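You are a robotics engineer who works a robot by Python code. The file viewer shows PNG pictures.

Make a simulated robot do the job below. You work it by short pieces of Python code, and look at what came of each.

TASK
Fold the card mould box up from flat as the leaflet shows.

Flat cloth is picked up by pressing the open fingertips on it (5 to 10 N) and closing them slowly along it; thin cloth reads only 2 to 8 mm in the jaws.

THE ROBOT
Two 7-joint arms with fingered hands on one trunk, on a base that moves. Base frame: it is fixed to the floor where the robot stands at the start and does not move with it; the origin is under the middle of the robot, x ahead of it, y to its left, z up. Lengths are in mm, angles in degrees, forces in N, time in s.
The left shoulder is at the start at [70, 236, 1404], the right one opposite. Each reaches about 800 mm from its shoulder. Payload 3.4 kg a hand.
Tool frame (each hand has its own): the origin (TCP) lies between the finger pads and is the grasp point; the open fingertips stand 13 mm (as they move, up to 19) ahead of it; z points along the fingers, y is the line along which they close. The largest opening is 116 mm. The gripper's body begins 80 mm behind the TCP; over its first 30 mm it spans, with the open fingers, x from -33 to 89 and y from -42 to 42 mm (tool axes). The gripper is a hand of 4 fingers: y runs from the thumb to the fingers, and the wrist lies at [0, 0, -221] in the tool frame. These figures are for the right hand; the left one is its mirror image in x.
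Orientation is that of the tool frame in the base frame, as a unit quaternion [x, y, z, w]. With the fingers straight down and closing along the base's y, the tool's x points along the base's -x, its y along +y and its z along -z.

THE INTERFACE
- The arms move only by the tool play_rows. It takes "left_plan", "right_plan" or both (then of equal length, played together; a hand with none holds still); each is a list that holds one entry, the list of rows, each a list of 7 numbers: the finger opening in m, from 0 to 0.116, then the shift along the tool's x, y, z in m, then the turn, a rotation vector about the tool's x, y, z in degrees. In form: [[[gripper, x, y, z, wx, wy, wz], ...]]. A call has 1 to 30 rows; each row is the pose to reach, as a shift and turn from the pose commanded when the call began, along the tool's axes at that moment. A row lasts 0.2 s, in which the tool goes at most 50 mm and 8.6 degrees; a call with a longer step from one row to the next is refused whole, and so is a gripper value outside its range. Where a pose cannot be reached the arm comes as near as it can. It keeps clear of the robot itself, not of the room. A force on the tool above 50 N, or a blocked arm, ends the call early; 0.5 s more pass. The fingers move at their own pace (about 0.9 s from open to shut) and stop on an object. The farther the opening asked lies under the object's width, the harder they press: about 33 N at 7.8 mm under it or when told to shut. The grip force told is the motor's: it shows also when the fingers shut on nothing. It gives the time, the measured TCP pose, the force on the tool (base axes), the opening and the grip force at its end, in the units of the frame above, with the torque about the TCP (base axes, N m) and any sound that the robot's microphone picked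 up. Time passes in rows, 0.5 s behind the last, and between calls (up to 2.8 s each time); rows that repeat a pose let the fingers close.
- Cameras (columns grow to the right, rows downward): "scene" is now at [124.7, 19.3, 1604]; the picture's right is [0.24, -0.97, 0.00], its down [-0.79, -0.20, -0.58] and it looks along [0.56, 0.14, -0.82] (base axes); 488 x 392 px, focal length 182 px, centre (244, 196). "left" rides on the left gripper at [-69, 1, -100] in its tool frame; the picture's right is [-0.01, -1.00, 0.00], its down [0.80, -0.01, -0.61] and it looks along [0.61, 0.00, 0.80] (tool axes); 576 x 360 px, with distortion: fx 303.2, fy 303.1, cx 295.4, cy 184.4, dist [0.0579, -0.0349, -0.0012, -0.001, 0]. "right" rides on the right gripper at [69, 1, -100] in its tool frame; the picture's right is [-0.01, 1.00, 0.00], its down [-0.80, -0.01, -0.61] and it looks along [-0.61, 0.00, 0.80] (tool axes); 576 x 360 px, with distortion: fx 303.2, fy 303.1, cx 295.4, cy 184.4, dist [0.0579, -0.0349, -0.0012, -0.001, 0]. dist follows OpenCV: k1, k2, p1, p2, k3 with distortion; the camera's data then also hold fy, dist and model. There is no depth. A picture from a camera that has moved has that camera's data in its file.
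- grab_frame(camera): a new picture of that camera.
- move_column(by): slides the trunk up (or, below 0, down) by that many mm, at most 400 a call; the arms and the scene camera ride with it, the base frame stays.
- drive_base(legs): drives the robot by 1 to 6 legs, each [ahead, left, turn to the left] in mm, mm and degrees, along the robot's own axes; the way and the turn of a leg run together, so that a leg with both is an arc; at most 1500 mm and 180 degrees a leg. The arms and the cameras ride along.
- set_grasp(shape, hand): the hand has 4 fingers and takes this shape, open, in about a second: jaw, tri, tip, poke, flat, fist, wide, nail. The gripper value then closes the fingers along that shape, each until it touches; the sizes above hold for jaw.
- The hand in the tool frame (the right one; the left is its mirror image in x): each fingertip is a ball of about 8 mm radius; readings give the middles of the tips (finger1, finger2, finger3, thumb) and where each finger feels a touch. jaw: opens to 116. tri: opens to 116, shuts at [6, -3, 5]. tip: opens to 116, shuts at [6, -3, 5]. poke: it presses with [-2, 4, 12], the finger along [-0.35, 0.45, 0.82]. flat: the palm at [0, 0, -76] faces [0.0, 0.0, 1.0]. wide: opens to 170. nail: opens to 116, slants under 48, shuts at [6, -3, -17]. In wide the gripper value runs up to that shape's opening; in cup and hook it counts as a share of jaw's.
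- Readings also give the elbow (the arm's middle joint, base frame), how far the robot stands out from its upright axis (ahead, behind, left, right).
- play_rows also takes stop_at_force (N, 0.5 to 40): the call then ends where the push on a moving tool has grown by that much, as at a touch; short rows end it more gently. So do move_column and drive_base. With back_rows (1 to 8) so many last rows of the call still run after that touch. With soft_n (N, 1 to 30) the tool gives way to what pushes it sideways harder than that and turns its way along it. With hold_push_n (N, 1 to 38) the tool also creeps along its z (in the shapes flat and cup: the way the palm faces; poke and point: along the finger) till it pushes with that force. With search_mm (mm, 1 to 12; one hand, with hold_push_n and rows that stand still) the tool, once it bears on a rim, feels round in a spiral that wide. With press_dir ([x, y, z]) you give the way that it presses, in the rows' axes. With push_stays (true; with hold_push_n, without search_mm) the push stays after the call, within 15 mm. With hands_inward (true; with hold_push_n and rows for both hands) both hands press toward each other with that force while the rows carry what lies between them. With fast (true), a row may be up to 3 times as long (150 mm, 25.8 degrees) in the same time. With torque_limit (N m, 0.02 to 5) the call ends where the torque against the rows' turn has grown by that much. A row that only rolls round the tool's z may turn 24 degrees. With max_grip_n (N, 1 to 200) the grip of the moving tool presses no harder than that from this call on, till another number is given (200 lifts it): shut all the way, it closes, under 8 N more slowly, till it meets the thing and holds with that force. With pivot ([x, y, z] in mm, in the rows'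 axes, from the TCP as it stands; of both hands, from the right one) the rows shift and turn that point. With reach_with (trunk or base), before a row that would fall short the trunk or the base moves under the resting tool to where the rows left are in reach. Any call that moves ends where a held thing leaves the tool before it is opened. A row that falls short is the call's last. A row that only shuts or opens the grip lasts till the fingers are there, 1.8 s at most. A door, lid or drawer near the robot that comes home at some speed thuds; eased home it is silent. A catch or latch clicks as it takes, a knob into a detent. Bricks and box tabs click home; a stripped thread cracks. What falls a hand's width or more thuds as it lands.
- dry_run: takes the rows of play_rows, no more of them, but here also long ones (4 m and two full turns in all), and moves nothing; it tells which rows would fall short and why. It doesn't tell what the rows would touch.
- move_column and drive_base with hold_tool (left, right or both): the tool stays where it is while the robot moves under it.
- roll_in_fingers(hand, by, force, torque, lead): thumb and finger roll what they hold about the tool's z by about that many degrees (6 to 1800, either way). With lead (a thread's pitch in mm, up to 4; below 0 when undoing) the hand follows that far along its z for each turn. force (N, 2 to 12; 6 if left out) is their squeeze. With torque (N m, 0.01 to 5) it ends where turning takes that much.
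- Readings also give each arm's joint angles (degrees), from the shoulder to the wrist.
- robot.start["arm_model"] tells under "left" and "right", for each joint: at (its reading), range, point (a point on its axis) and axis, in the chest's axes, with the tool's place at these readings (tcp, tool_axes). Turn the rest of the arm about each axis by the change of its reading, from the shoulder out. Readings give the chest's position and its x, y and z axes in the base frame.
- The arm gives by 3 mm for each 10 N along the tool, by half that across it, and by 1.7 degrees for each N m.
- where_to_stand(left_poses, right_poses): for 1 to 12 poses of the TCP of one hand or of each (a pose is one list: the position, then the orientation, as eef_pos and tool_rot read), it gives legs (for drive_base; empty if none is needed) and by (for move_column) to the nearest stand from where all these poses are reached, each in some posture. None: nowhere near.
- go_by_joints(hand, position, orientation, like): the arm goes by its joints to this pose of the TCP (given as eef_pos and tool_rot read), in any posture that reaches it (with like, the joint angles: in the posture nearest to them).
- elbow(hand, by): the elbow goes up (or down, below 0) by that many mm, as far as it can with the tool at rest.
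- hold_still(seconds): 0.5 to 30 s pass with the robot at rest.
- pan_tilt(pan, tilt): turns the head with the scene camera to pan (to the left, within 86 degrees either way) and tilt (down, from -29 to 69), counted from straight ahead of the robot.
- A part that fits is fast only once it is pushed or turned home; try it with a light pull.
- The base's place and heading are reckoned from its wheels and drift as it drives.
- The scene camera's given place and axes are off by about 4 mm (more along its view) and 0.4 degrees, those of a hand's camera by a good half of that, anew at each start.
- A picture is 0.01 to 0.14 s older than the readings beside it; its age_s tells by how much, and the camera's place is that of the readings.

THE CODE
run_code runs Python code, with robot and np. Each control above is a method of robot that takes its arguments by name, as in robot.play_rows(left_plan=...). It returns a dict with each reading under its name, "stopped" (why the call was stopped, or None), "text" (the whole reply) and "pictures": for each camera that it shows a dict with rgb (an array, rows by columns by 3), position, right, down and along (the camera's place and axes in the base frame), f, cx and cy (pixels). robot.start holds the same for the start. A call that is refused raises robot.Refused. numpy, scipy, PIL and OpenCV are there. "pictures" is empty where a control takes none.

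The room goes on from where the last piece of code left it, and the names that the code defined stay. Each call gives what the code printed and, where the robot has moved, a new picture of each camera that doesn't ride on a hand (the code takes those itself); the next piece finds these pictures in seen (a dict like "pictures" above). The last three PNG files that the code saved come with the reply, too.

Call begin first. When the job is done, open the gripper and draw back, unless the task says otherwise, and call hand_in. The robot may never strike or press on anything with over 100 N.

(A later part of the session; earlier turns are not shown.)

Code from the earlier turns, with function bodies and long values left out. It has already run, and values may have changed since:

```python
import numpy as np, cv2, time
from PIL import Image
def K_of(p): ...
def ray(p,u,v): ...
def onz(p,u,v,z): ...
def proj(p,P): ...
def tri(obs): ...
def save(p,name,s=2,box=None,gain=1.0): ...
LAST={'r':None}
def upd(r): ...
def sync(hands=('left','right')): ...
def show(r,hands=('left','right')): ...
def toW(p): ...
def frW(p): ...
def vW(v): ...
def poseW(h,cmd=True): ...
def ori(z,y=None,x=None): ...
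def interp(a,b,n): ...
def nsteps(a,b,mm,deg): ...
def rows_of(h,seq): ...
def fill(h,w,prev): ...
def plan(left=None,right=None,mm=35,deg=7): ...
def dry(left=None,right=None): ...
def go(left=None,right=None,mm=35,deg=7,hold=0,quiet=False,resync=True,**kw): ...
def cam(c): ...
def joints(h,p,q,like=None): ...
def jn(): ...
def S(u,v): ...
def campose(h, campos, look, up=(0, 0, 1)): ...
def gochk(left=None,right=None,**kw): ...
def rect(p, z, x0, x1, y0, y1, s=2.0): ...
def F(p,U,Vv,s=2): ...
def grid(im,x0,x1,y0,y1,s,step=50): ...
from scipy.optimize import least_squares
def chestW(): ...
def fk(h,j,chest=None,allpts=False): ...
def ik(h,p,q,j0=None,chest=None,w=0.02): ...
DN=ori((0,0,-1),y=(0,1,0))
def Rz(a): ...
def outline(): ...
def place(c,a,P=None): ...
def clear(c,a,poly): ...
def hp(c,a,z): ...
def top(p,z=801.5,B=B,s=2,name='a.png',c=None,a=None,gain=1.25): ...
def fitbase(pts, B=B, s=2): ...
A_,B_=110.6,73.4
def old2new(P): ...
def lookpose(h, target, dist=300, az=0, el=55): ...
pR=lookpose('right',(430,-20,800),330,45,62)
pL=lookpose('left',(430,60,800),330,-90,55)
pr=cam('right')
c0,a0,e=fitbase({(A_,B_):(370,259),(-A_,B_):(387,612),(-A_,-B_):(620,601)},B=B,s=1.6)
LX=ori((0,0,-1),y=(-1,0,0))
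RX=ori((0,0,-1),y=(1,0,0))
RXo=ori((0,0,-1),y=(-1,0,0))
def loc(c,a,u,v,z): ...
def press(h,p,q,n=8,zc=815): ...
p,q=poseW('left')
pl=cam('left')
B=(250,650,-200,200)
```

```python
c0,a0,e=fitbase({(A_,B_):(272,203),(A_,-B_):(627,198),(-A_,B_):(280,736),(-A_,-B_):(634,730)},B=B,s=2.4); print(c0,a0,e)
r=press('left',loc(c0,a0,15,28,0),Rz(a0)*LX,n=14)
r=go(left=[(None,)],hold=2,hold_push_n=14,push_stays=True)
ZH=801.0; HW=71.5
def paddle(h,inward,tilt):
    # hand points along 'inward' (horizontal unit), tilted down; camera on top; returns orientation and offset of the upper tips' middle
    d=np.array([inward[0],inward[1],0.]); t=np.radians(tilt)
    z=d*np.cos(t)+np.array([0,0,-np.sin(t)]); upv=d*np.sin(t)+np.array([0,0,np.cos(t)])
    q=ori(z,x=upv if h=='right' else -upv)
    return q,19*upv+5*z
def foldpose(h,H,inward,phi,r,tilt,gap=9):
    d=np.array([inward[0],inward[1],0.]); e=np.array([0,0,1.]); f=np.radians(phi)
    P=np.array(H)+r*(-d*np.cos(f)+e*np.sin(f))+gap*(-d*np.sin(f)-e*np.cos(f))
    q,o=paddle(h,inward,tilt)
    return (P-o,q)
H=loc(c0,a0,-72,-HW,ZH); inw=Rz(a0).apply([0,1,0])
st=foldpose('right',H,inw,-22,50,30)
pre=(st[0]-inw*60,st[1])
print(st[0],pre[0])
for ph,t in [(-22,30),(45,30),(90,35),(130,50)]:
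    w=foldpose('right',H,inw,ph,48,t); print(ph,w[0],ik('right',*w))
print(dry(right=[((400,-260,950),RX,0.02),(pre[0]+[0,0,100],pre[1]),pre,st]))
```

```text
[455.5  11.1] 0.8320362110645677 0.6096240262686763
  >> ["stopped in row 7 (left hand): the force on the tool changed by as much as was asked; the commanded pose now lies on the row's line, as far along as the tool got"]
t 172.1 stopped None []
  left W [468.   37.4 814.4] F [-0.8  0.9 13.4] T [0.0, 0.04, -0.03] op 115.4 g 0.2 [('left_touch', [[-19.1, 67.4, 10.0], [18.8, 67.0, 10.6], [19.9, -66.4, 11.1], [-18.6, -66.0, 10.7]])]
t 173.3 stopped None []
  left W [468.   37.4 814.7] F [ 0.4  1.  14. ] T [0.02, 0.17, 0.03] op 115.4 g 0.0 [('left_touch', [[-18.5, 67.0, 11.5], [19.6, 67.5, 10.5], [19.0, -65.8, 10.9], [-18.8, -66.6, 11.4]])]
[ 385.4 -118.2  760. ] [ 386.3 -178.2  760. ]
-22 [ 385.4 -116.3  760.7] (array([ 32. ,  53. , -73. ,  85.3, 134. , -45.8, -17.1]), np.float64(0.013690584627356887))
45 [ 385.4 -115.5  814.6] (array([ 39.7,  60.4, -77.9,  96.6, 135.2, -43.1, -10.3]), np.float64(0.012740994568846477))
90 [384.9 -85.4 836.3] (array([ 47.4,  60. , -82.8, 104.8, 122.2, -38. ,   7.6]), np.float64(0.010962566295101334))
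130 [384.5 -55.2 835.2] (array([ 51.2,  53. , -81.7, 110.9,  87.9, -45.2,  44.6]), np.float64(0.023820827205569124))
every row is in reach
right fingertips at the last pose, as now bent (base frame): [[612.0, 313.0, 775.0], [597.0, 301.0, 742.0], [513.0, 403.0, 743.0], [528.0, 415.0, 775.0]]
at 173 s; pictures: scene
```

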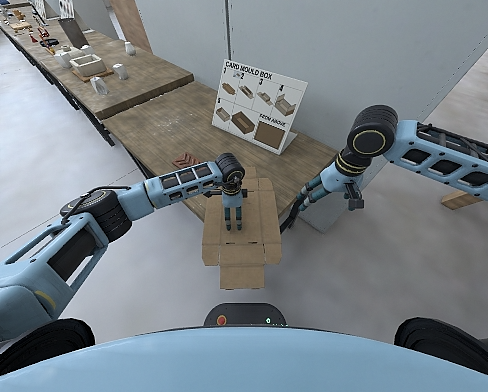

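```python
gochk(right=[((400,-260,950),RX,0.02),(pre[0]+[0,0,100],pre[1])])
gochk(right=[pre]); gochk(right=[st],mm=15,stop_at_force=4); jn()
def both(s=1.3,name='a.png',flip=True):
    global pl,pr
    pl=cam('left'); pr=cam('right')
    a,b=pl['rgb'],pr['rgb']
    if flip: a,b=a[::-1,::-1],b[::-1,::-1]
    save(np.hstack([a,b]),name,s,gain=1.15)
both()
```

```text
!! off right 3.5 0.3
t 179.1 stopped None []
  right W [ 388.5 -175.6  860.8] F [ 0.3 -0.4  0.6] T [-0.0, -0.02, -0.02] op 21.4 g 0.0 []
  !! off right 3.9 0.4
t 180.1 stopped None []
  right W [ 383.5 -180.8  761.1] F [ 0.1 -0.5  0.1] T [-0.01, -0.02, 0.0] op 21.4 g 0.0 []
t 183.2 stopped None []
  right W [ 386.8 -118.4  760.5] F [-0.2  0.  -0.6] T [0.05, -0.04, 0.01] op 21.4 g 0.0 []
left [60.1, 18.4, -79.5, 82.6, -118.0, 86.1, 63.4] elbow [ 304.9  298.  1070. ]
right [39.6, 54.5, -83.1, 85.9, 141.8, -43.4, -20.7] elbow [ 185.3 -440.  1058.6]
chest [   0.1    0.8 1195.1]
at 183 s; pictures: scene, a.png
```

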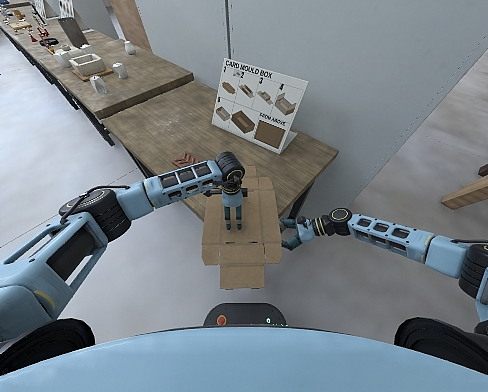

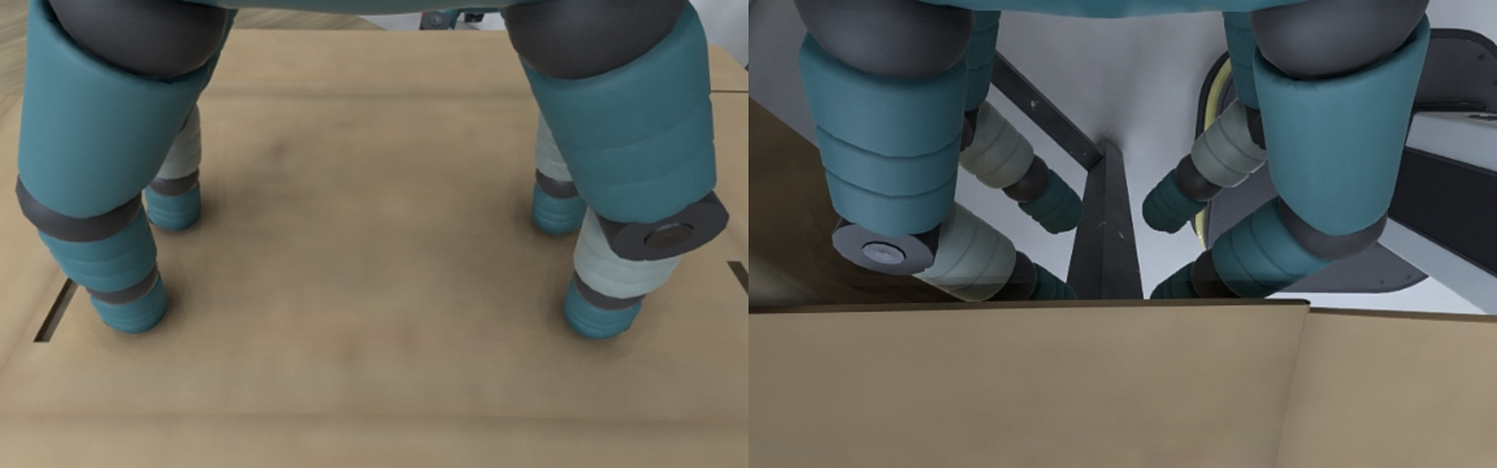

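```python
r=go(right=[foldpose('right',H,inw,ph,46,30) for ph in range(-15,46,5)],mm=6,hold=3,stop_at_force=12)
show(r,['left']); both()
```

```text
t 187.2 stopped None []
  right W [ 385.6 -111.7  810.6] F [-0.9 -3.5 -4.4] T [0.03, -0.04, 0.02] op 20.5 g 0.0 [('right_touch', [[26.1, 29.2, -12.7], None, None, [25.7, -29.1, -13.6]])]
t 187.2 stopped None []
  left W [469.7  38.7 815.8] F [-0.3  3.2 14.2] T [-0.21, 0.14, -0.02] op 113.9 g 0.0 [('left_touch', [[-17.8, 64.7, 11.3], [19.1, 67.3, 10.6], [19.5, -66.0, 10.3], None])]
at 187 s; pictures: scene, a.png
```

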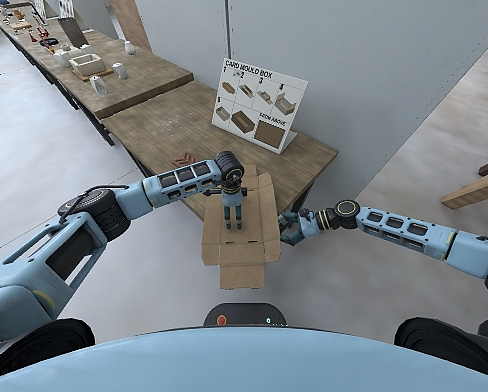

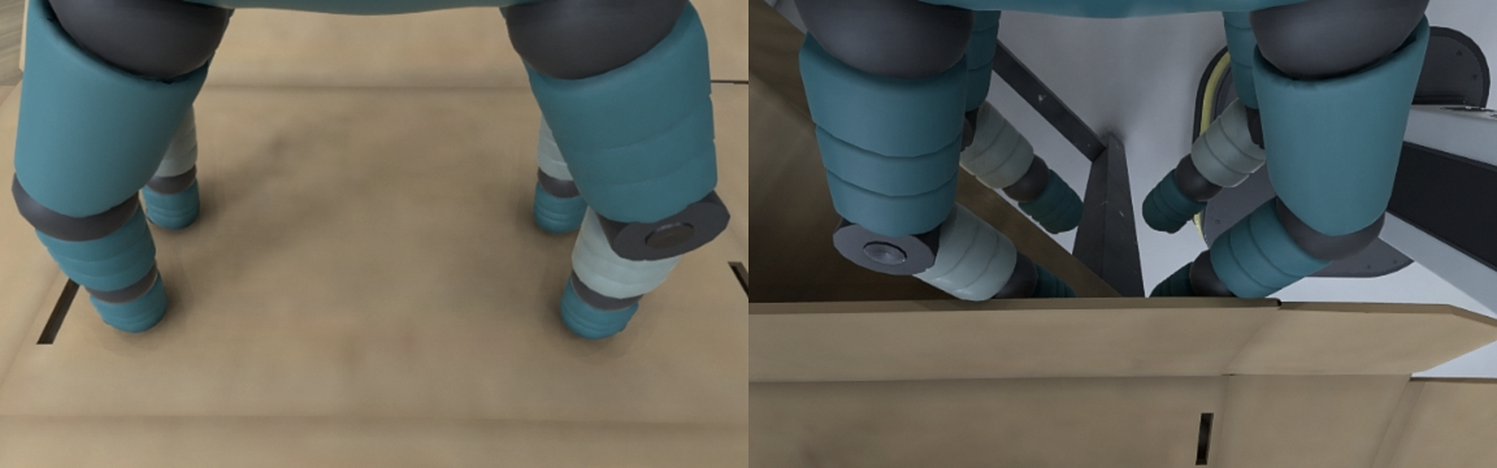

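```python
r=go(left=[(None,)],hold=8,hold_push_n=28,push_stays=True); show(r,['right'])
r=go(right=[foldpose('right',H,inw,ph,48,30+max(0,(ph-70))*0.3) for ph in range(50,96,5)],mm=6,hold=3,stop_at_force=12)
show(r,['left']); both()
```

```text
t 189.6 stopped None []
  left W [470.2  37.6 813.6] F [-0.1  3.  28. ] T [0.06, 0.25, -0.11] op 116.1 g 0.1 [('left_touch', [[-18.6, 67.5, 10.1], [18.5, 67.0, 10.4], [19.2, -66.7, 10.3], [-18.8, -66.0, 9.5]])]
t 189.6 stopped None []
  right W [ 386.2 -113.   809.9] F [ 0.5 -1.2 -7.7] T [-0.09, 0.01, -0.04] op 21.6 g 0.0 [('right_touch', [[25.2, 18.4, 6.3], None, None, [24.4, -19.1, 5.9]])]
t 192.4 stopped None []
  right W [383.3 -80.  837.3] F [ 1.  -3.4 -0.8] T [0.03, -0.01, 0.02] op 20.2 g 0.2 [('right_touch', [[23.1, 20.6, 13.8], None, None, [23.6, -19.2, 14.3]])]
t 192.4 stopped None []
  left W [470.1  37.7 813.3] F [ 0.6  2.3 26.8] T [0.02, 0.27, -0.08] op 115.5 g 0.1 [('left_touch', [[-19.0, 65.2, 11.0], [18.5, 65.6, 9.7], [19.3, -66.0, 10.8], [-19.2, -66.5, 10.2]])]
at 192 s; pictures: scene, a.png
```

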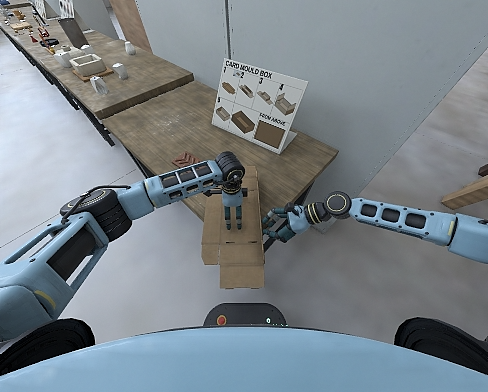

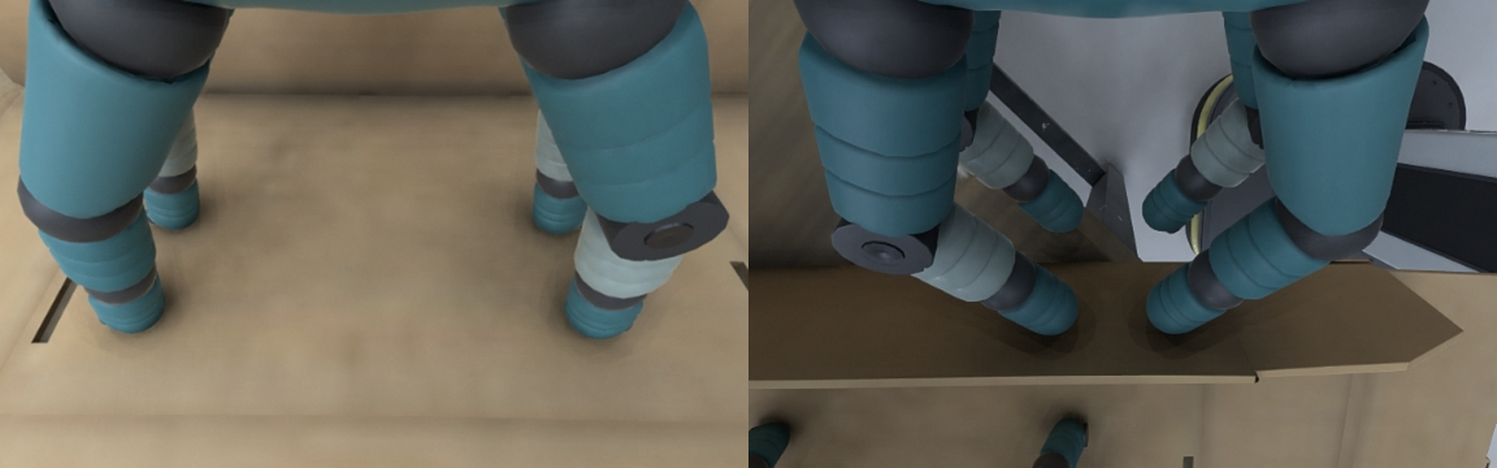

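```python
def hingeangle(p,uv,H,axis,out,up,L):
    # angle (from 'out' toward 'up') of an edge at radius L about the hinge line (H,axis), seen at pixel uv; both solutions
    o,d=ray(p,*uv); out=np.array(out,float); up=np.array(up,float)
    o2=np.array([(o-H)@out,(o-H)@up]); d2=np.array([d@out,d@up]); 
    a=d2@d2; b=2*o2@d2; c=o2@o2-L*L; D=b*b-4*a*c
    if D<0: return None
    return [round(float(np.degrees(np.arctan2(*(o2+d2*t)[::-1]))),1) for t in ((-b-np.sqrt(D))/2/a,(-b+np.sqrt(D))/2/a)]
def PX(U,V_,s=1.3,right=False): 
    if right: U=U-576*s
    return (575-((U+0.5)/s-0.5),359-((V_+0.5)/s-0.5))
print(hingeangle(pr,PX(1110,380,right=True),H,None,-inw,(0,0,1),62))
p,q=poseW('right')
r=go(right=[(p-inw*55+[0,0,5],q)],mm=6,hold=5); both()
```

```text
[98.6, -171.5]
  !! off right 3.0 0.4
t 195.5 stopped None []
  right W [ 386.1 -133.8  843.2] F [ 0.1  0.3 -0.1] T [-0.03, 0.05, 0.0] op 19.6 g 0.0 []
at 196 s; pictures: scene, a.png
```

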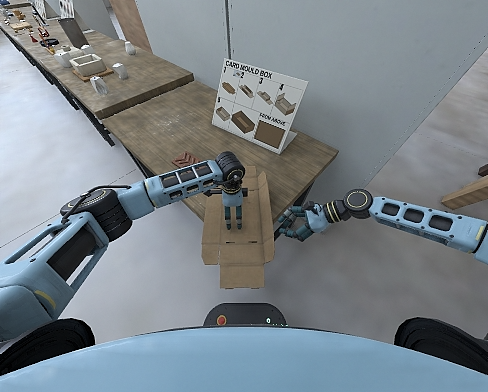

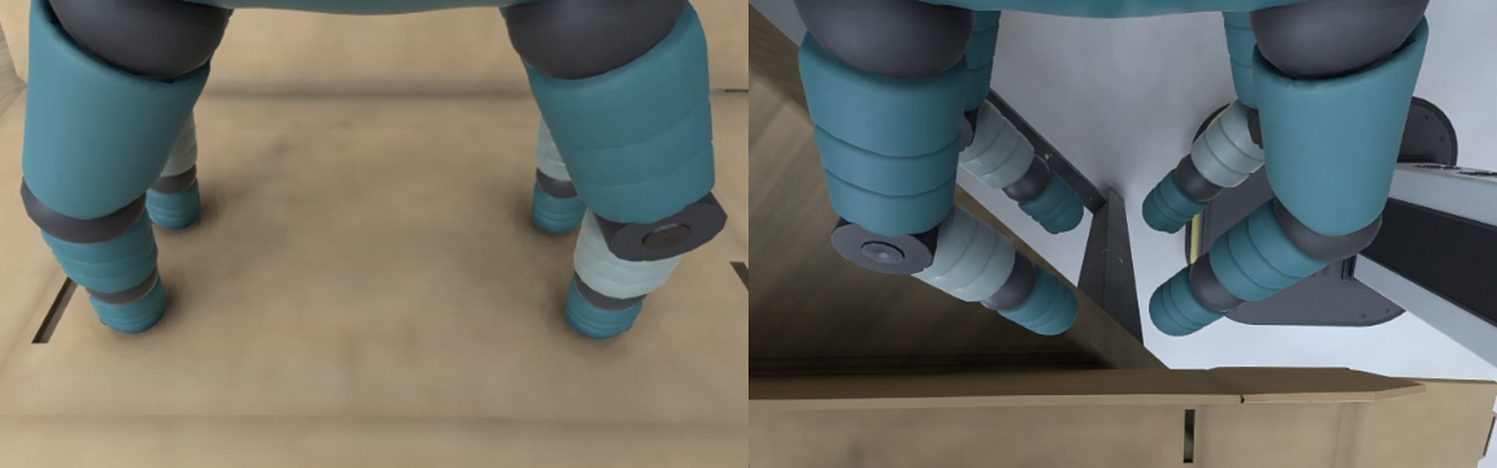

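```python
print(hingeangle(pr,PX(1110,397,right=True),H,None,-inw,(0,0,1),62))
a1=pr['rgb'].copy()
r=upd(robot.hold_still(seconds=10)); pr=cam('right')
save(np.hstack([a1[::-1,::-1][250:340,200:500],pr['rgb'][::-1,::-1][250:340,200:500]]),'a.png',2.5)
```

```text
[62.0, -138.2]
at 206 s; pictures: scene, a.png
```

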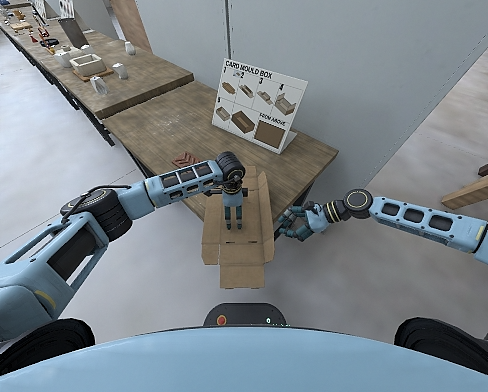

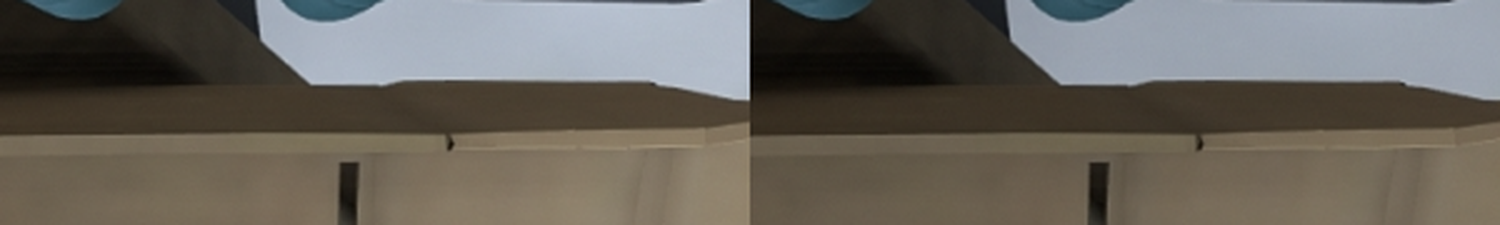

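```python
def tl(ph): return 30+max(0,(ph-70))*0.4
def overfold(h,H,inw,p0,p1,back=60):
    phs=list(np.arange(p0,p1,5))+[p1]
    r=go(**{h:[foldpose(h,H,inw,ph,48,tl(ph)) for ph in phs]},mm=8,hold=3,stop_at_force=12)
    c1=cam(h)
    phs=list(np.arange(p1,back,-8))+[back]
    r=go(**{h:[foldpose(h,H,inw,ph,48,tl(ph)) for ph in phs]},mm=8,hold=4)
    c2=cam(h)
    save(np.hstack([c1['rgb'][::-1,::-1],c2['rgb'][::-1,::-1]]),'a.png',1.3,gain=1.15)
    return c1,c2
c1,c2=overfold('right',H,inw,60,120)
```

```text
t 210.3 stopped None []
  right W [384.7 -64.9 839. ] F [-0.8 -4.6  1.3] T [0.06, 0.01, 0.07] op 19.6 g 0.2 [('right_touch', [[22.7, 19.5, 14.0], None, None, [23.7, -19.4, 14.8]])]
t 212.9 stopped None []
  right W [ 384.2 -106.6  822.3] F [ 0.7 -0.1 -0.9] T [0.02, -0.0, 0.0] op 20.6 g 0.0 []
at 213 s; pictures: scene, a.png
```

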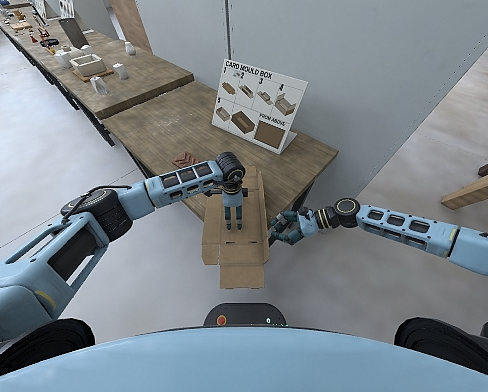

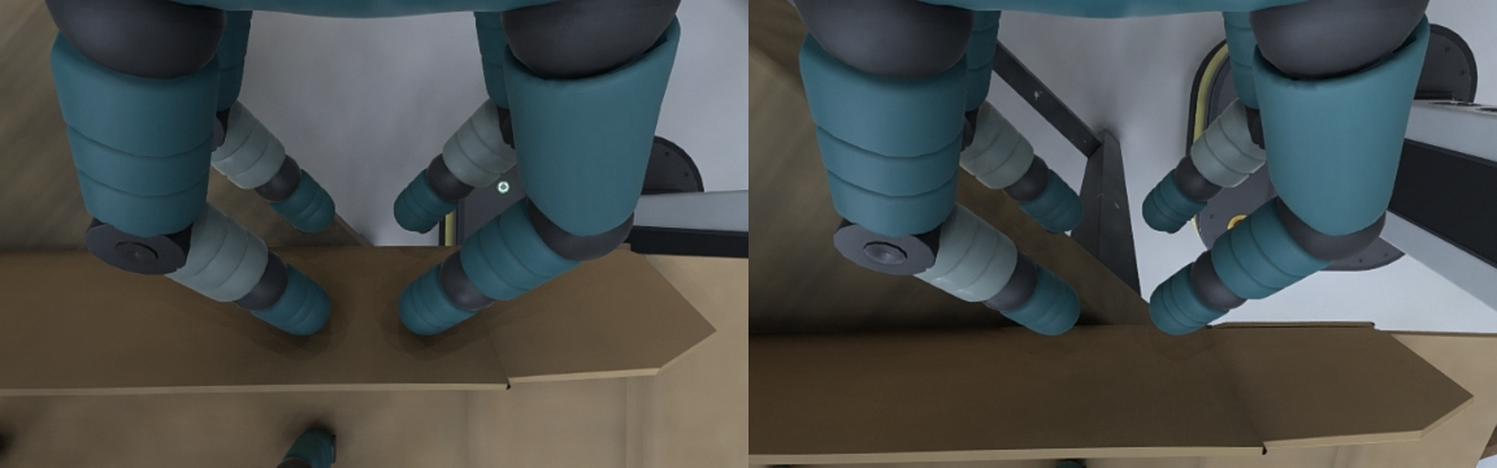

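```python
print(hingeangle(c1,PX(370,388),H,None,-inw,(0,0,1),62),hingeangle(c2,PX(1110,453,right=True),H,None,-inw,(0,0,1),62))
print(tri([(c1,*PX(508,388)),(c2,*PX(1264,452,right=True))]), H)
print(tri([(c1,*PX(716,330)),(c2,*PX(1472,397,right=True))]))
```

```text
[123.6, -172.8] [82.7, 173.1]
(array([325.7, -11.9, 816.7]), [11.612257970468598, 10.502538743817222]) [384.6 -61.4 801. ]
(array([240.4, -31.4, 805.7]), [15.077296476491698, 14.696782093523263])
at 213 s; pictures: none, as the robot has not moved
```

```python
c1,c2=overfold('right',H,inw,65,128,back=65)
```

```text
t 216.9 stopped None []
  right W [385.9 -58.8 838.7] F [-0.3 -4.3  1. ] T [0.06, -0.02, -0.04] op 20.8 g 0.0 [('right_touch', [[22.9, 18.6, 14.1], None, None, [24.0, -18.9, 13.9]])]
t 220.5 stopped None []
  right W [ 385.8 -105.2  826.4] F [0.4 0.1 1. ] T [0.03, 0.02, 0.0] op 19.1 g 0.1 []
at 221 s; pictures: scene, a.png
```

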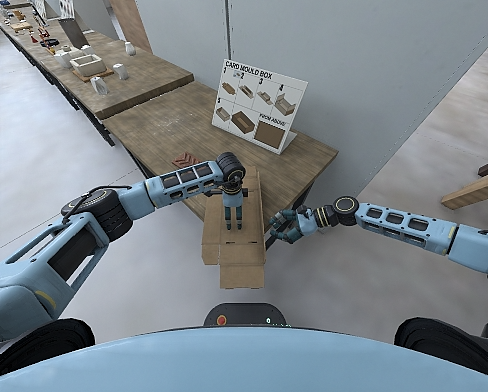

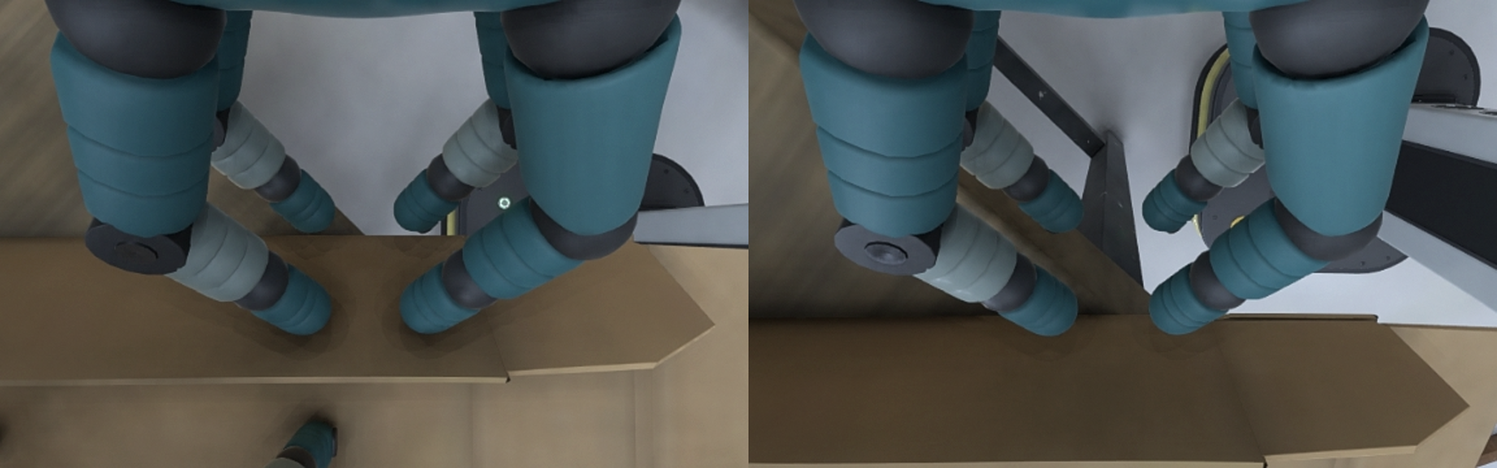

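```python
print(hingeangle(c1,PX(370,381),H,None,-inw,(0,0,1),62),hingeangle(c2,PX(1110,463,right=True),H,None,-inw,(0,0,1),62))
p,q=poseW('right')
gochk(right=[(p-inw*50+[0,0,20],q),((420,-220,950),RX,0.116)])
p,q=poseW('left')
gochk(left=[(p+[0,0,40],q),((450,120,940),LX)])
pl=cam('left'); top(pl,B=B,s=2.4,c=c0,a=a0)
```

```text
[130.6, -171.7] [91.0, 163.5]
t 223.3 stopped None []
  right W [ 420.6 -219.7  950. ] F [ 0.6  0.9 -0.1] T [0.02, -0.0, -0.01] op 116.1 g 0.0 []
  !! off left 11.1 0.2
t 225.1 stopped None []
  left W [447.4 121.8 929.4] F [ 0.8 -1.  -0.2] T [0.01, 0.0, 0.0] op 115.2 g 0.1 []
at 225 s; pictures: scene, a.png
```

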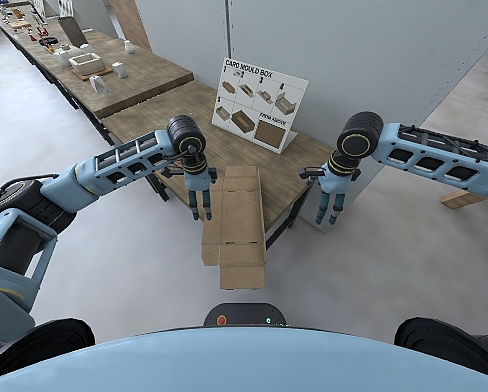

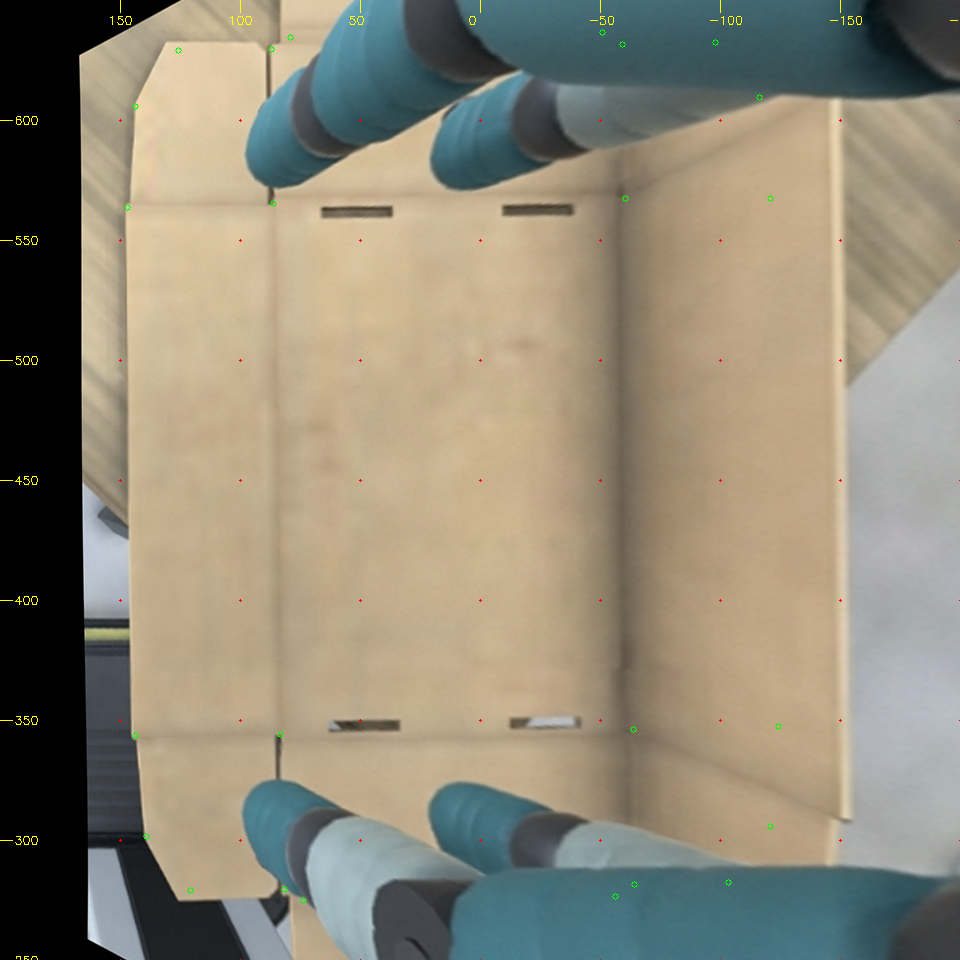

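```python
c0=c0+[0,0.7]
H=loc(c0,a0,-84,HW,ZH); inw=Rz(a0).apply([0,-1,0])
st=foldpose('left',H,inw,-22,50,30); pre=(st[0]-inw*60,st[1])
gochk(left=[((380,260,950),LX,0.014)],right=[((440,-150,950),DN),((470,-20,930),Rz(a0)*RXo)]); jn()
r=press('right',loc(c0,a0,15,-15,0),Rz(a0)*RXo,n=28)
r=go(right=[(None,)],hold=4,hold_push_n=28,push_stays=True)
gochk(left=[(pre[0]+[0,0,100],pre[1])])
gochk(left=[pre]); gochk(left=[st],mm=15,stop_at_force=4); jn()
both()
```

```text
Traceback (most recent call last):
  File "code41", line 5, in <module>
    gochk(left=[((380,260,950),LX,0.014)],right=[((440,-150,950),DN),((470,-20,930),Rz(a0)*RXo)]); jn()
    ~~~~~^^^^^^^^^^^^^^^^^^^^^^^^^^^^^^^^^^^^^^^^^^^^^^^^^^^^^^^^^^^^^^^^^^^^^^^^^^^^^^^^^^^^^^^^
  File "code11", line 3, in gochk
    t=dry(left,right)
Refused: give rows for one hand, or as many for the one as for the other
at 225 s; pictures: none, as the robot has not moved
```

```python
def must(r):
    if r is None: raise RuntimeError('not moved')
    return r
def press(h,p,q,n=8,zc=815,above=45):
    must(gochk(**{h:[(np.r_[p[:2],zc+above],q)]},quiet=True)); must(gochk(**{h:[(np.r_[p[:2],zc+10],q)]},mm=15,quiet=True,stop_at_force=5))
    go(**{h:[(np.r_[p[:2],zc-10],q)]},mm=2,stop_at_force=2.5,quiet=True)
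    return go(**{h:[(None,)]},hold=8,hold_push_n=n,push_stays=True)
must(gochk(left=[((380,260,950),LX,0.014)]))
must(gochk(right=[((440,-150,950),DN),((470,-20,930),Rz(a0)*RXo)])); jn()
r=press('right',loc(c0,a0,15,-15,0),Rz(a0)*RXo,n=28)
must(gochk(left=[(pre[0]+[0,0,100],pre[1])]))
must(gochk(left=[pre])); must(gochk(left=[st],mm=15,stop_at_force=4)); jn()
both()
```

```text
t 226.9 stopped None []
  left W [380.2 260.1 950.2] F [0.7 0.3 0.2] T [0.01, -0.02, 0.0] op 19.0 g 9.9 []
NOT MOVED: right hand would fall short: row 2 (row 2: joint 3, 7 at its end (1 is at the shoulder); short by 27.0 mm and 55.0 degrees; another posture of the arm reaches the last pose; with reach_with the robot looks for a place from which the rows are in reach)
right fingertips at the last pose, as now bent (base frame): [[631.0, 389.0, 925.0], [660.0, 412.0, 925.0], [743.0, 309.0, 925.0], [714.0, 286.0, 925.0]]
Traceback (most recent call last):
  File "code42", line 10, in <module>
    must(gochk(right=[((440,-150,950),DN),((470,-20,930),Rz(a0)*RXo)])); jn()
    ~~~~^^^^^^^^^^^^^^^^^^^^^^^^^^^^^^^^^^^^^^^^^^^^^^^^^^^^^^^^^^^^^^^
  File "code42", line 3, in must
    if r is None: raise RuntimeError('not moved')
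                  ^^^^^^^^^^^^^^^^^^^^^^^^^^^^^^^
RuntimeError: not moved
at 227 s; pictures: scene
```

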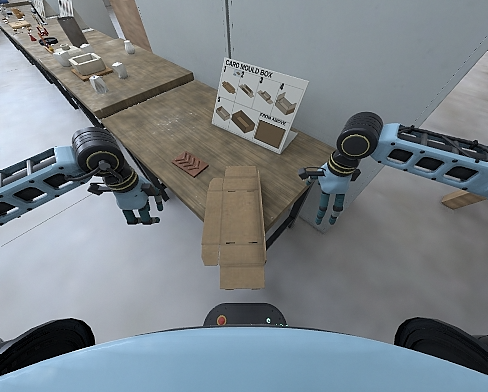

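```python
must(gochk(right=[((440,-150,950),DN)]))
must(gochk(right=[((470,-20,930),Rz(a0)*RXo)])); jn()
r=press('right',loc(c0,a0,15,-15,0),Rz(a0)*RXo,n=28)
must(gochk(left=[(pre[0]+[0,0,100],pre[1])]))
must(gochk(left=[pre])); must(gochk(left=[st],mm=15,stop_at_force=4)); jn()
both()
```

```text
t 230.8 stopped None []
  right W [ 441.3 -150.1  950.9] F [-0.7  0.4 -0.5] T [0.01, 0.01, 0.05] op 116.2 g 0.0 []
t 233.9 stopped None []
  right W [469.2 -19.3 931.3] F [ 0.   0.  -0.1] T [0.03, -0.01, -0.02] op 116.2 g 0.1 []
left [61.6, 70.9, -64.6, 127.1, -98.2, 94.0, 53.9] elbow [ 176.   489.3 1154.5]
right [86.2, 18.8, -93.2, 89.0, 86.5, -85.2, -110.6] elbow [ 336.9 -296.7 1177.7]
chest [   2.8    2.5 1197.1]
  !! off right 2.7 0.3
  >> ["stopped in row 7 (right hand): the force on the tool changed by as much as was asked; the commanded pose now lies on the row's line, as far along as the tool got"]
t 241.0 stopped None []
  right W [471.5  -1.9 812.6] F [-1.5 -1.6 25.8] T [-0.04, -0.07, -0.02] op 114.2 g 0.0 [('right_touch', [[19.1, 66.6, 10.6], [-19.1, 67.2, 10.2], [-19.2, -65.7, 10.3], [19.0, -66.1, 10.4]])]
NOT MOVED: left hand would fall short: row 1 (row 1: joint 4 at its end (1 is at the shoulder); short by 74.0 mm and 123.0 degrees; another posture of the arm reaches the last pose; with reach_with the robot looks for a place from which the rows are in reach)
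left fingertips at the last pose, as now bent (base frame): [[794.0, 543.0, 874.0], [809.0, 555.0, 841.0], [790.0, 579.0, 841.0], [775.0, 566.0, 874.0]]
Traceback (most recent call last):
  File "code43", line 5, in <module>
    must(gochk(left=[(pre[0]+[0,0,100],pre[1])]))
    ~~~~^^^^^^^^^^^^^^^^^^^^^^^^^^^^^^^^^^^^^^^^^
  File "code42", line 3, in must
    if r is None: raise RuntimeError('not moved')
                  ^^^^^^^^^^^^^^^^^^^^^^^^^^^^^^^
RuntimeError: not moved
at 241 s; pictures: scene
```

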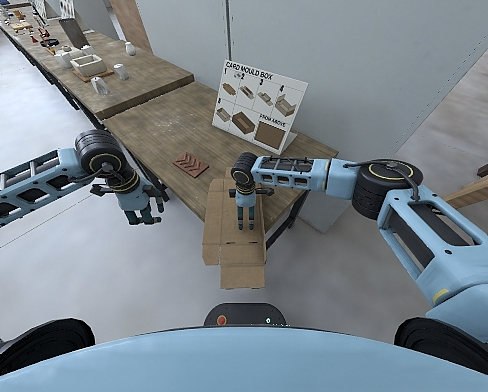

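```python
LXi=ori((0,0,-1),y=(1,0,0))  # left hand, camera on -y
must(gochk(left=[((400,280,950),DN)]))
must(gochk(left=[((400,280,950),LXi)])); jn()
must(gochk(left=[(pre[0]+[0,0,100],pre[1])]))
must(gochk(left=[pre])); must(gochk(left=[st],mm=15,stop_at_force=4)); jn()
show(LAST['r']); print(LAST['r']['left_fingertips'])
both()
```

```text
t 245.0 stopped None []
  left W [399.8 278.5 950. ] F [ 0.7 -0.1  0. ] T [0.01, 0.01, -0.01] op 14.4 g 0.1 []
t 248.2 stopped None []
  left W [400.2 281.6 949.6] F [0.  0.4 0.8] T [0.02, -0.0, 0.0] op 14.4 g 0.1 []
left [65.1, 71.0, -68.1, 121.3, -98.1, 92.6, -131.2] elbow [ 177.8  487.8 1164.2]
right [74.6, 10.9, -99.7, 75.1, 78.0, -74.4, -113.7] elbow [ 333.6 -259.1 1121.9]
chest [  -1.     2.7 1201. ]
NOT MOVED: left hand would fall short: row 1 (row 1: joint 7 at its end (1 is at the shoulder); short by 4.0 mm and 2.0 degrees; another posture of the arm reaches the last pose; with reach_with the robot looks for a place from which the rows are in reach)
left fingertips at the last pose, as now bent (base frame): [[794.0, 544.0, 874.0], [808.0, 556.0, 841.0], [790.0, 580.0, 842.0], [775.0, 567.0, 874.0]]
Traceback (most recent call last):
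  File "code44", line 5, in <module>
    must(gochk(left=[(pre[0]+[0,0,100],pre[1])]))
    ~~~~^^^^^^^^^^^^^^^^^^^^^^^^^^^^^^^^^^^^^^^^^
  File "code42", line 3, in must
    if r is None: raise RuntimeError('not moved')
                  ^^^^^^^^^^^^^^^^^^^^^^^^^^^^^^^
RuntimeError: not moved
at 248 s; pictures: scene
```

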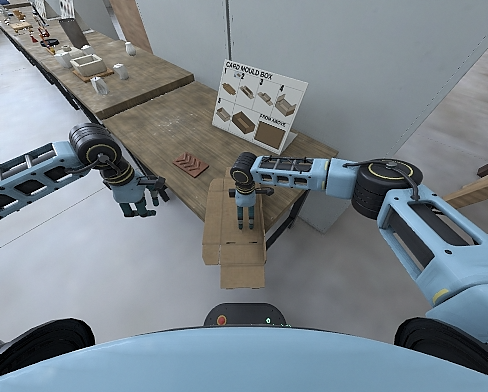

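```python
def paddle(h,inward,tilt,sgn=1):
    d=np.array([inward[0],inward[1],0.]); t=np.radians(tilt)
    z=d*np.cos(t)+np.array([0,0,-np.sin(t)]); upv=d*np.sin(t)+np.array([0,0,np.cos(t)])
    return ori(z,x=upv*sgn),19*upv+5*z
st=foldpose('left',H,inw,-22,50,30); pre=(st[0]-inw*60,st[1])
must(gochk(left=[((400,280,950),DN)]))
must(gochk(left=[((380,280,950),LX)])); jn()
must(gochk(left=[(pre[0]+[0,0,100],pre[1])]))
must(gochk(left=[pre])); must(gochk(left=[st],mm=15,stop_at_force=4)); jn()
show(LAST['r']); print(LAST['r']['left_fingertips'])
both()
```

```text
t 251.4 stopped None []
  left W [399.9 279.8 950.2] F [-0.4  0.1 -0.2] T [0.03, 0.0, 0.01] op 14.4 g 0.0 []
t 254.6 stopped None []
  left W [380.5 279.9 950.2] F [0.6 0.1 0.2] T [-0.01, -0.01, 0.01] op 14.4 g 0.2 []
left [58.3, 73.1, -61.6, 125.5, -98.4, 93.7, 50.0] elbow [ 166.   491.6 1159.9]
right [74.3, 11.0, -99.6, 74.8, 78.2, -74.1, -114.1] elbow [ 329.6 -260.  1123.7]
chest [  -2.9    3.1 1201.6]
  !! off left 2.9 0.5
t 257.0 stopped None []
  left W [367.5 196.8 861.5] F [-0.4  0.4  0.1] T [-0.02, 0.01, 0.02] op 14.4 g 0.1 []
  !! off left 3.4 0.3
t 258.2 stopped None []
  left W [370.6 199.7 757.2] F [ 0.3 -0.5 -0.4] T [-0.02, -0.02, 0.0] op 14.4 g 0.2 []
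t 261.3 stopped None []
  left W [369.8 138.3 760.1] F [0.2 0.2 0.4] T [0.01, 0.0, 0.03] op 14.4 g 0.1 []
left [30.0, 57.8, -73.6, 88.7, -41.9, 43.8, -20.8] elbow [ 160.7  453.2 1058.3]
right [74.5, 11.1, -99.6, 75.3, 77.9, -74.0, -113.8] elbow [ 332.7 -260.  1122.5]
chest [  -1.5    2.7 1201.3]
t 261.3 stopped None []
  left W [369.8 138.3 760.1] F [0.2 0.2 0.4] T [0.01, 0.0, 0.03] op 14.4 g 0.1 []
  right W [471.4  -1.3 812.2] F [-1.2 -1.  27.4] T [0.11, 0.06, 0.0] op 115.1 g 0.0 [('right_touch', [[18.6, 65.6, 9.4], [-18.7, 66.1, 10.6], [-19.9, -66.1, 10.7], [19.0, -65.5, 9.8]])]
[[-18.5, 15.3, 4.9], [19.3, 14.2, 4.9], [19.0, -14.7, 3.5], [-18.8, -15.0, 5.9]]
at 261 s; pictures: scene, a.png
```

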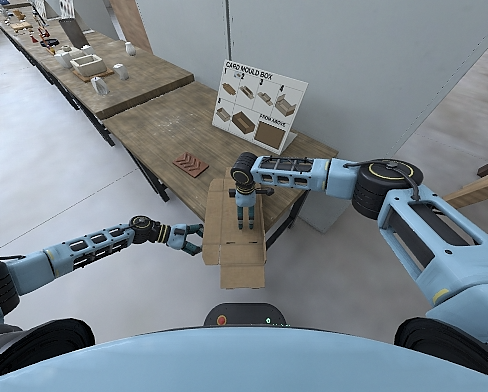

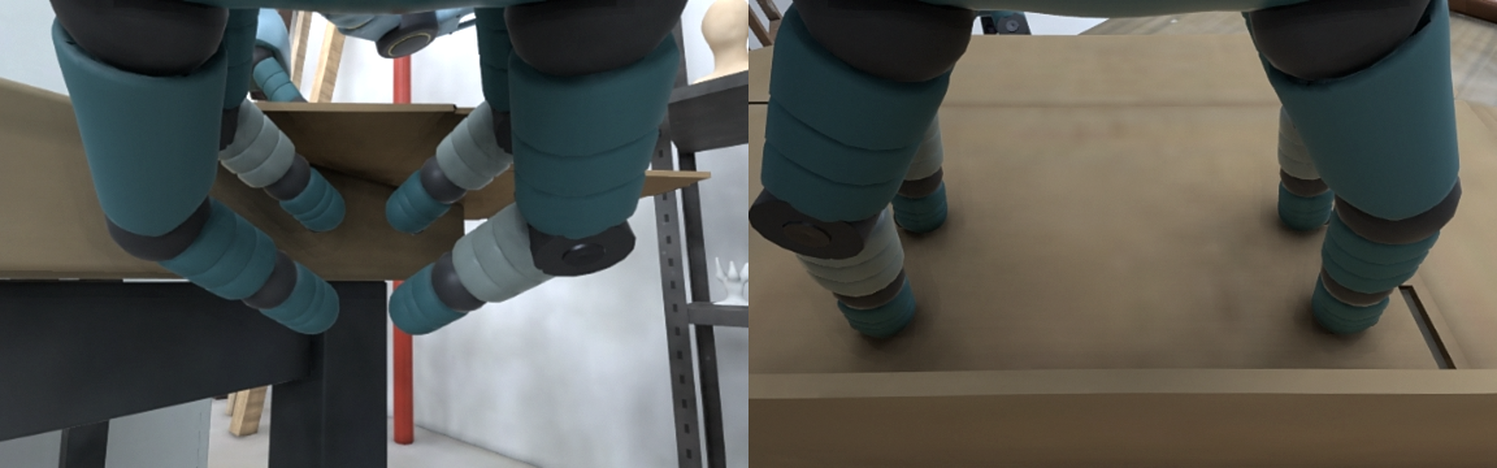

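```python
r=go(left=[foldpose('left',H,inw,ph,46,30) for ph in range(-15,46,5)],mm=6,hold=2,stop_at_force=12)
assert not r['stopped']
c1,c2=overfold('left',H,inw,50,125,back=65)
show(LAST['r'],['right'])
```

```text
t 264.9 stopped None []
  left W [369.5 136.5 811.2] F [-0.4  2.4 -6.7] T [0.13, 0.02, -0.01] op 14.3 g 0.0 [('left_touch', [None, [25.1, 15.2, 6.9], [24.7, -15.0, 7.3], None])]
t 269.0 stopped None []
  left W [368.4  80.5 840.2] F [ 0.6  4.8 -0.3] T [-0.01, -0.0, 0.06] op 14.6 g 0.0 [('left_touch', [None, [23.6, 16.0, 14.0], [23.2, -15.8, 14.0], None])]
t 272.0 stopped None []
  left W [369.5 125.2 828.5] F [-0.7  0.2  0.1] T [-0.01, 0.04, -0.03] op 13.7 g 0.1 []
t 272.0 stopped None []
  right W [471.7  -1.4 812.2] F [ 0.9 -0.  27. ] T [-0.02, 0.13, 0.06] op 114.9 g 0.1 [('right_touch', [[19.1, 66.1, 10.0], [-19.2, 65.7, 9.8], [-19.1, -65.9, 10.3], [18.2, -66.1, 10.0]])]
at 272 s; pictures: scene, a.png
```

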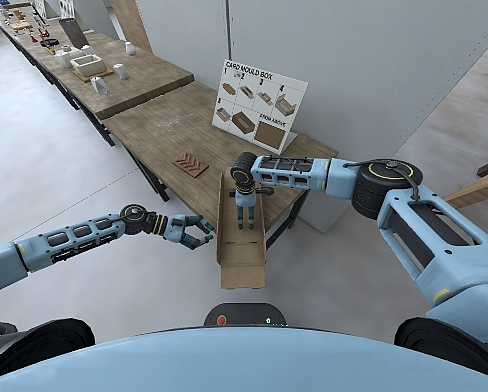

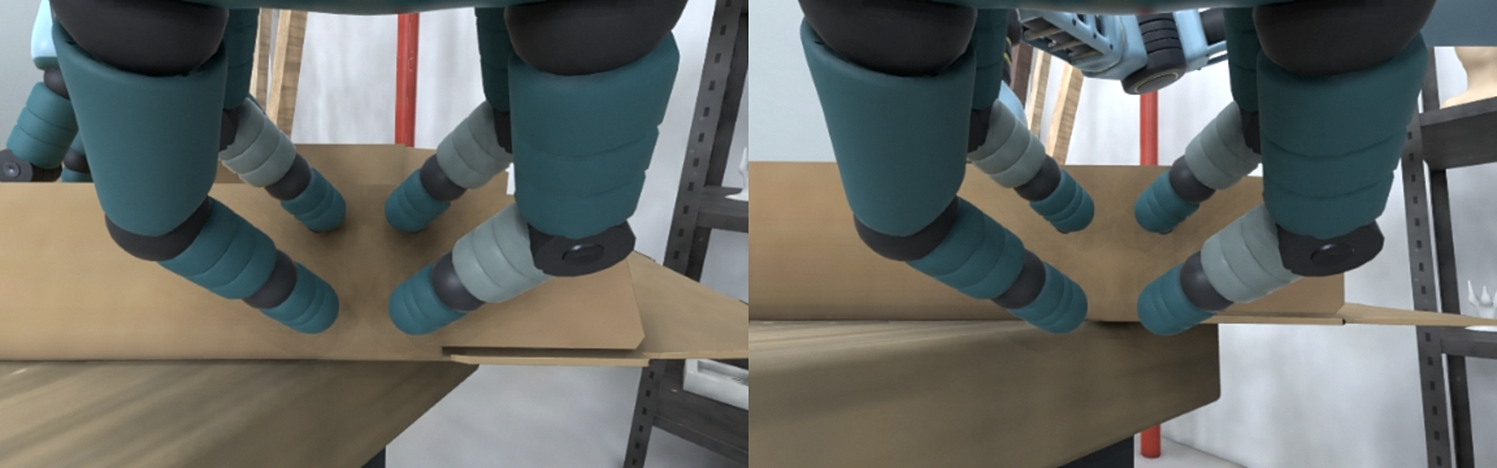

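```python
lib4=r'''
EH=112.0; EW=63.5; STR=7.0; FL=61.5
def boxpts(S):
    # S: c,a, wl,wr (side walls), ear{N,F}{L,R}, end{N,F}, str{N,F}, flap{N,F}
    out={}; rad=np.radians
    T=lambda P: np.r_[S['c'],ZH]+Rz(S['a']).apply(np.array(P,float))
    out['base']=T([(A_,HW,0),(-A_,HW,0),(-A_,-HW,0),(A_,-HW,0)])
    for sn,sv in (('L',1),('R',-1)):
        f=rad(S['w'+sn]); e=np.array([0,sv*np.cos(f),np.sin(f)]); nin=np.array([0,-sv*np.sin(f),np.cos(f)])
        h=np.array([0,sv*HW,0]); U=np.array([1.,0,0])
        out['w'+sn]=T([h+U*A_,h+U*A_+62*e,h-U*A_+62*e,h-U*A_])
        for en,su in (('F',1),('N',-1)):
            g=rad(S['e'+en+sn]); t=su*U*np.cos(g)+nin*np.sin(g)
            out['e'+en+sn]=T([h+su*U*A_+t*a+e*b for a,b in [(0,2.5),(64,2.5),(67,6),(67,47),(41,57.5),(0,60)]])
    for en,su in (('F',1),('N',-1)):
        Vv=np.array([0,1.,0]); p=np.array([su*EH,0,0]); ang=0
        for nm,L,w0,w1 in (('end',EW,72.5,72.5),('str',STR,67.5,67.5),('flap',FL,67.5,65)):
            ang+=rad(S[nm+en]); d=np.array([su*np.cos(ang),0,np.sin(ang)])
            out[nm+en]=T([p+Vv*w0,p+d*L+Vv*w1,p+d*L-Vv*w1,p-Vv*w0]); p=p+d*L
        for k,vv in enumerate((38,-38)):
            out['slot'+en+str(k)]=T([(su*105,vv-15,0),(su*105,vv+15,0),(su*109.5,vv+15,0),(su*109.5,vv-15,0)])
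    return out
def overlay(p,S,s=2,flip=True,gain=1.15,draw=True,box=None):
    im=cv2.resize(np.clip(p['rgb']*gain,0,255).astype(np.uint8),None,fx=s,fy=s,interpolation=cv2.INTER_CUBIC)
    if draw:
      for k,P in boxpts(S).items():
        Q=np.vstack([P[i]+(P[(i+1)%len(P)]-P[i])*t for i in range(len(P)) for t in np.linspace(0,1,int(np.linalg.norm(P[(i+1)%len(P)]-P[i])/8)+2)])
        C=(Q-p['position']); zc=C@p['along']; ok=(zc>20)&(np.linalg.norm(C,axis=1)<zc*1.9)
        if not ok.any(): continue
        for u,v in proj(p,Q[ok]):
            cv2.circle(im,(int(round((u+.5)*s-.5)),int(round((v+.5)*s-.5))),1,(0,255,0),-1)
    return np.ascontiguousarray(im[::-1,::-1]) if flip else im
def ov(p,S,name='a.png',**k): Image.fromarray(overlay(p,S,**k)).save(name)
def fitS(S,free,obs,s=2):
    # obs: (pic, part, index, U, V) in flipped picture of scale s
    def mk(x):
        T=dict(S); i=0
        for k in free:
            if k=='c': T[k]=x[i:i+2]; i+=2
            else: T[k]=x[i]; i+=1
        return T
    x0=np.hstack([S[k] for k in free]).astype(float)
    def f(x):
        b=boxpts(mk(x)); return np.hstack([proj(p,b[k][i])[0]-F(p,U,V_,s)[1:] for p,k,i,U,V_ in obs])
    r=least_squares(f,x0); T=mk(r.x)
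    print({k:np.round(T[k],1) for k in free},'res',r.fun)
    return T
'''
open('lib4.py','w').write(lib4); exec(lib4)
S0=dict(c=c0,a=a0,wL=87,wR=91,eNL=0,eNR=0,eFL=0,eFR=0,endN=0,endF=0,strN=0,strF=0,flapN=0,flapF=0)
p,q=poseW('left')
must(gochk(left=[(p-inw*50+[0,0,20],q),((400,240,960),LX,0.116)]))
p,q=poseW('right')
must(gochk(right=[(p+[0,0,120],q)]))
must(gochk(right=[lookpose('right',(440,10,830),290,0,60)])); jn()
pr=cam('right'); ov(pr,S0)
```

```text
t 274.9 stopped None []
  left W [399.3 239.7 959.5] F [-0.5  0.2  0.5] T [-0.02, -0.01, -0.04] op 115.4 g 0.0 []
  !! off right 10.6 0.5
t 276.4 stopped None []
  right W [472.8  -3.2 922.2] F [-0.7  0.2 -0.2] T [-0.02, 0.0, 0.01] op 116.1 g 0.0 []
  !! off right 3.7 0.3
t 279.5 stopped None []
  right W [347.5  11.  972.5] F [-1.   0.4 -0.9] T [0.03, 0.02, -0.01] op 116.1 g 0.0 []
left [71.8, 65.2, -74.4, 122.4, -96.7, 93.0, 55.9] elbow [ 205.3  474.4 1170.5]
right [85.0, 18.3, -87.4, 107.2, 93.0, -92.4, -1.0] elbow [ 336.2 -293.1 1179.5]
chest [   2.7    4.  1204.7]
at 279 s; pictures: scene, a.png
```

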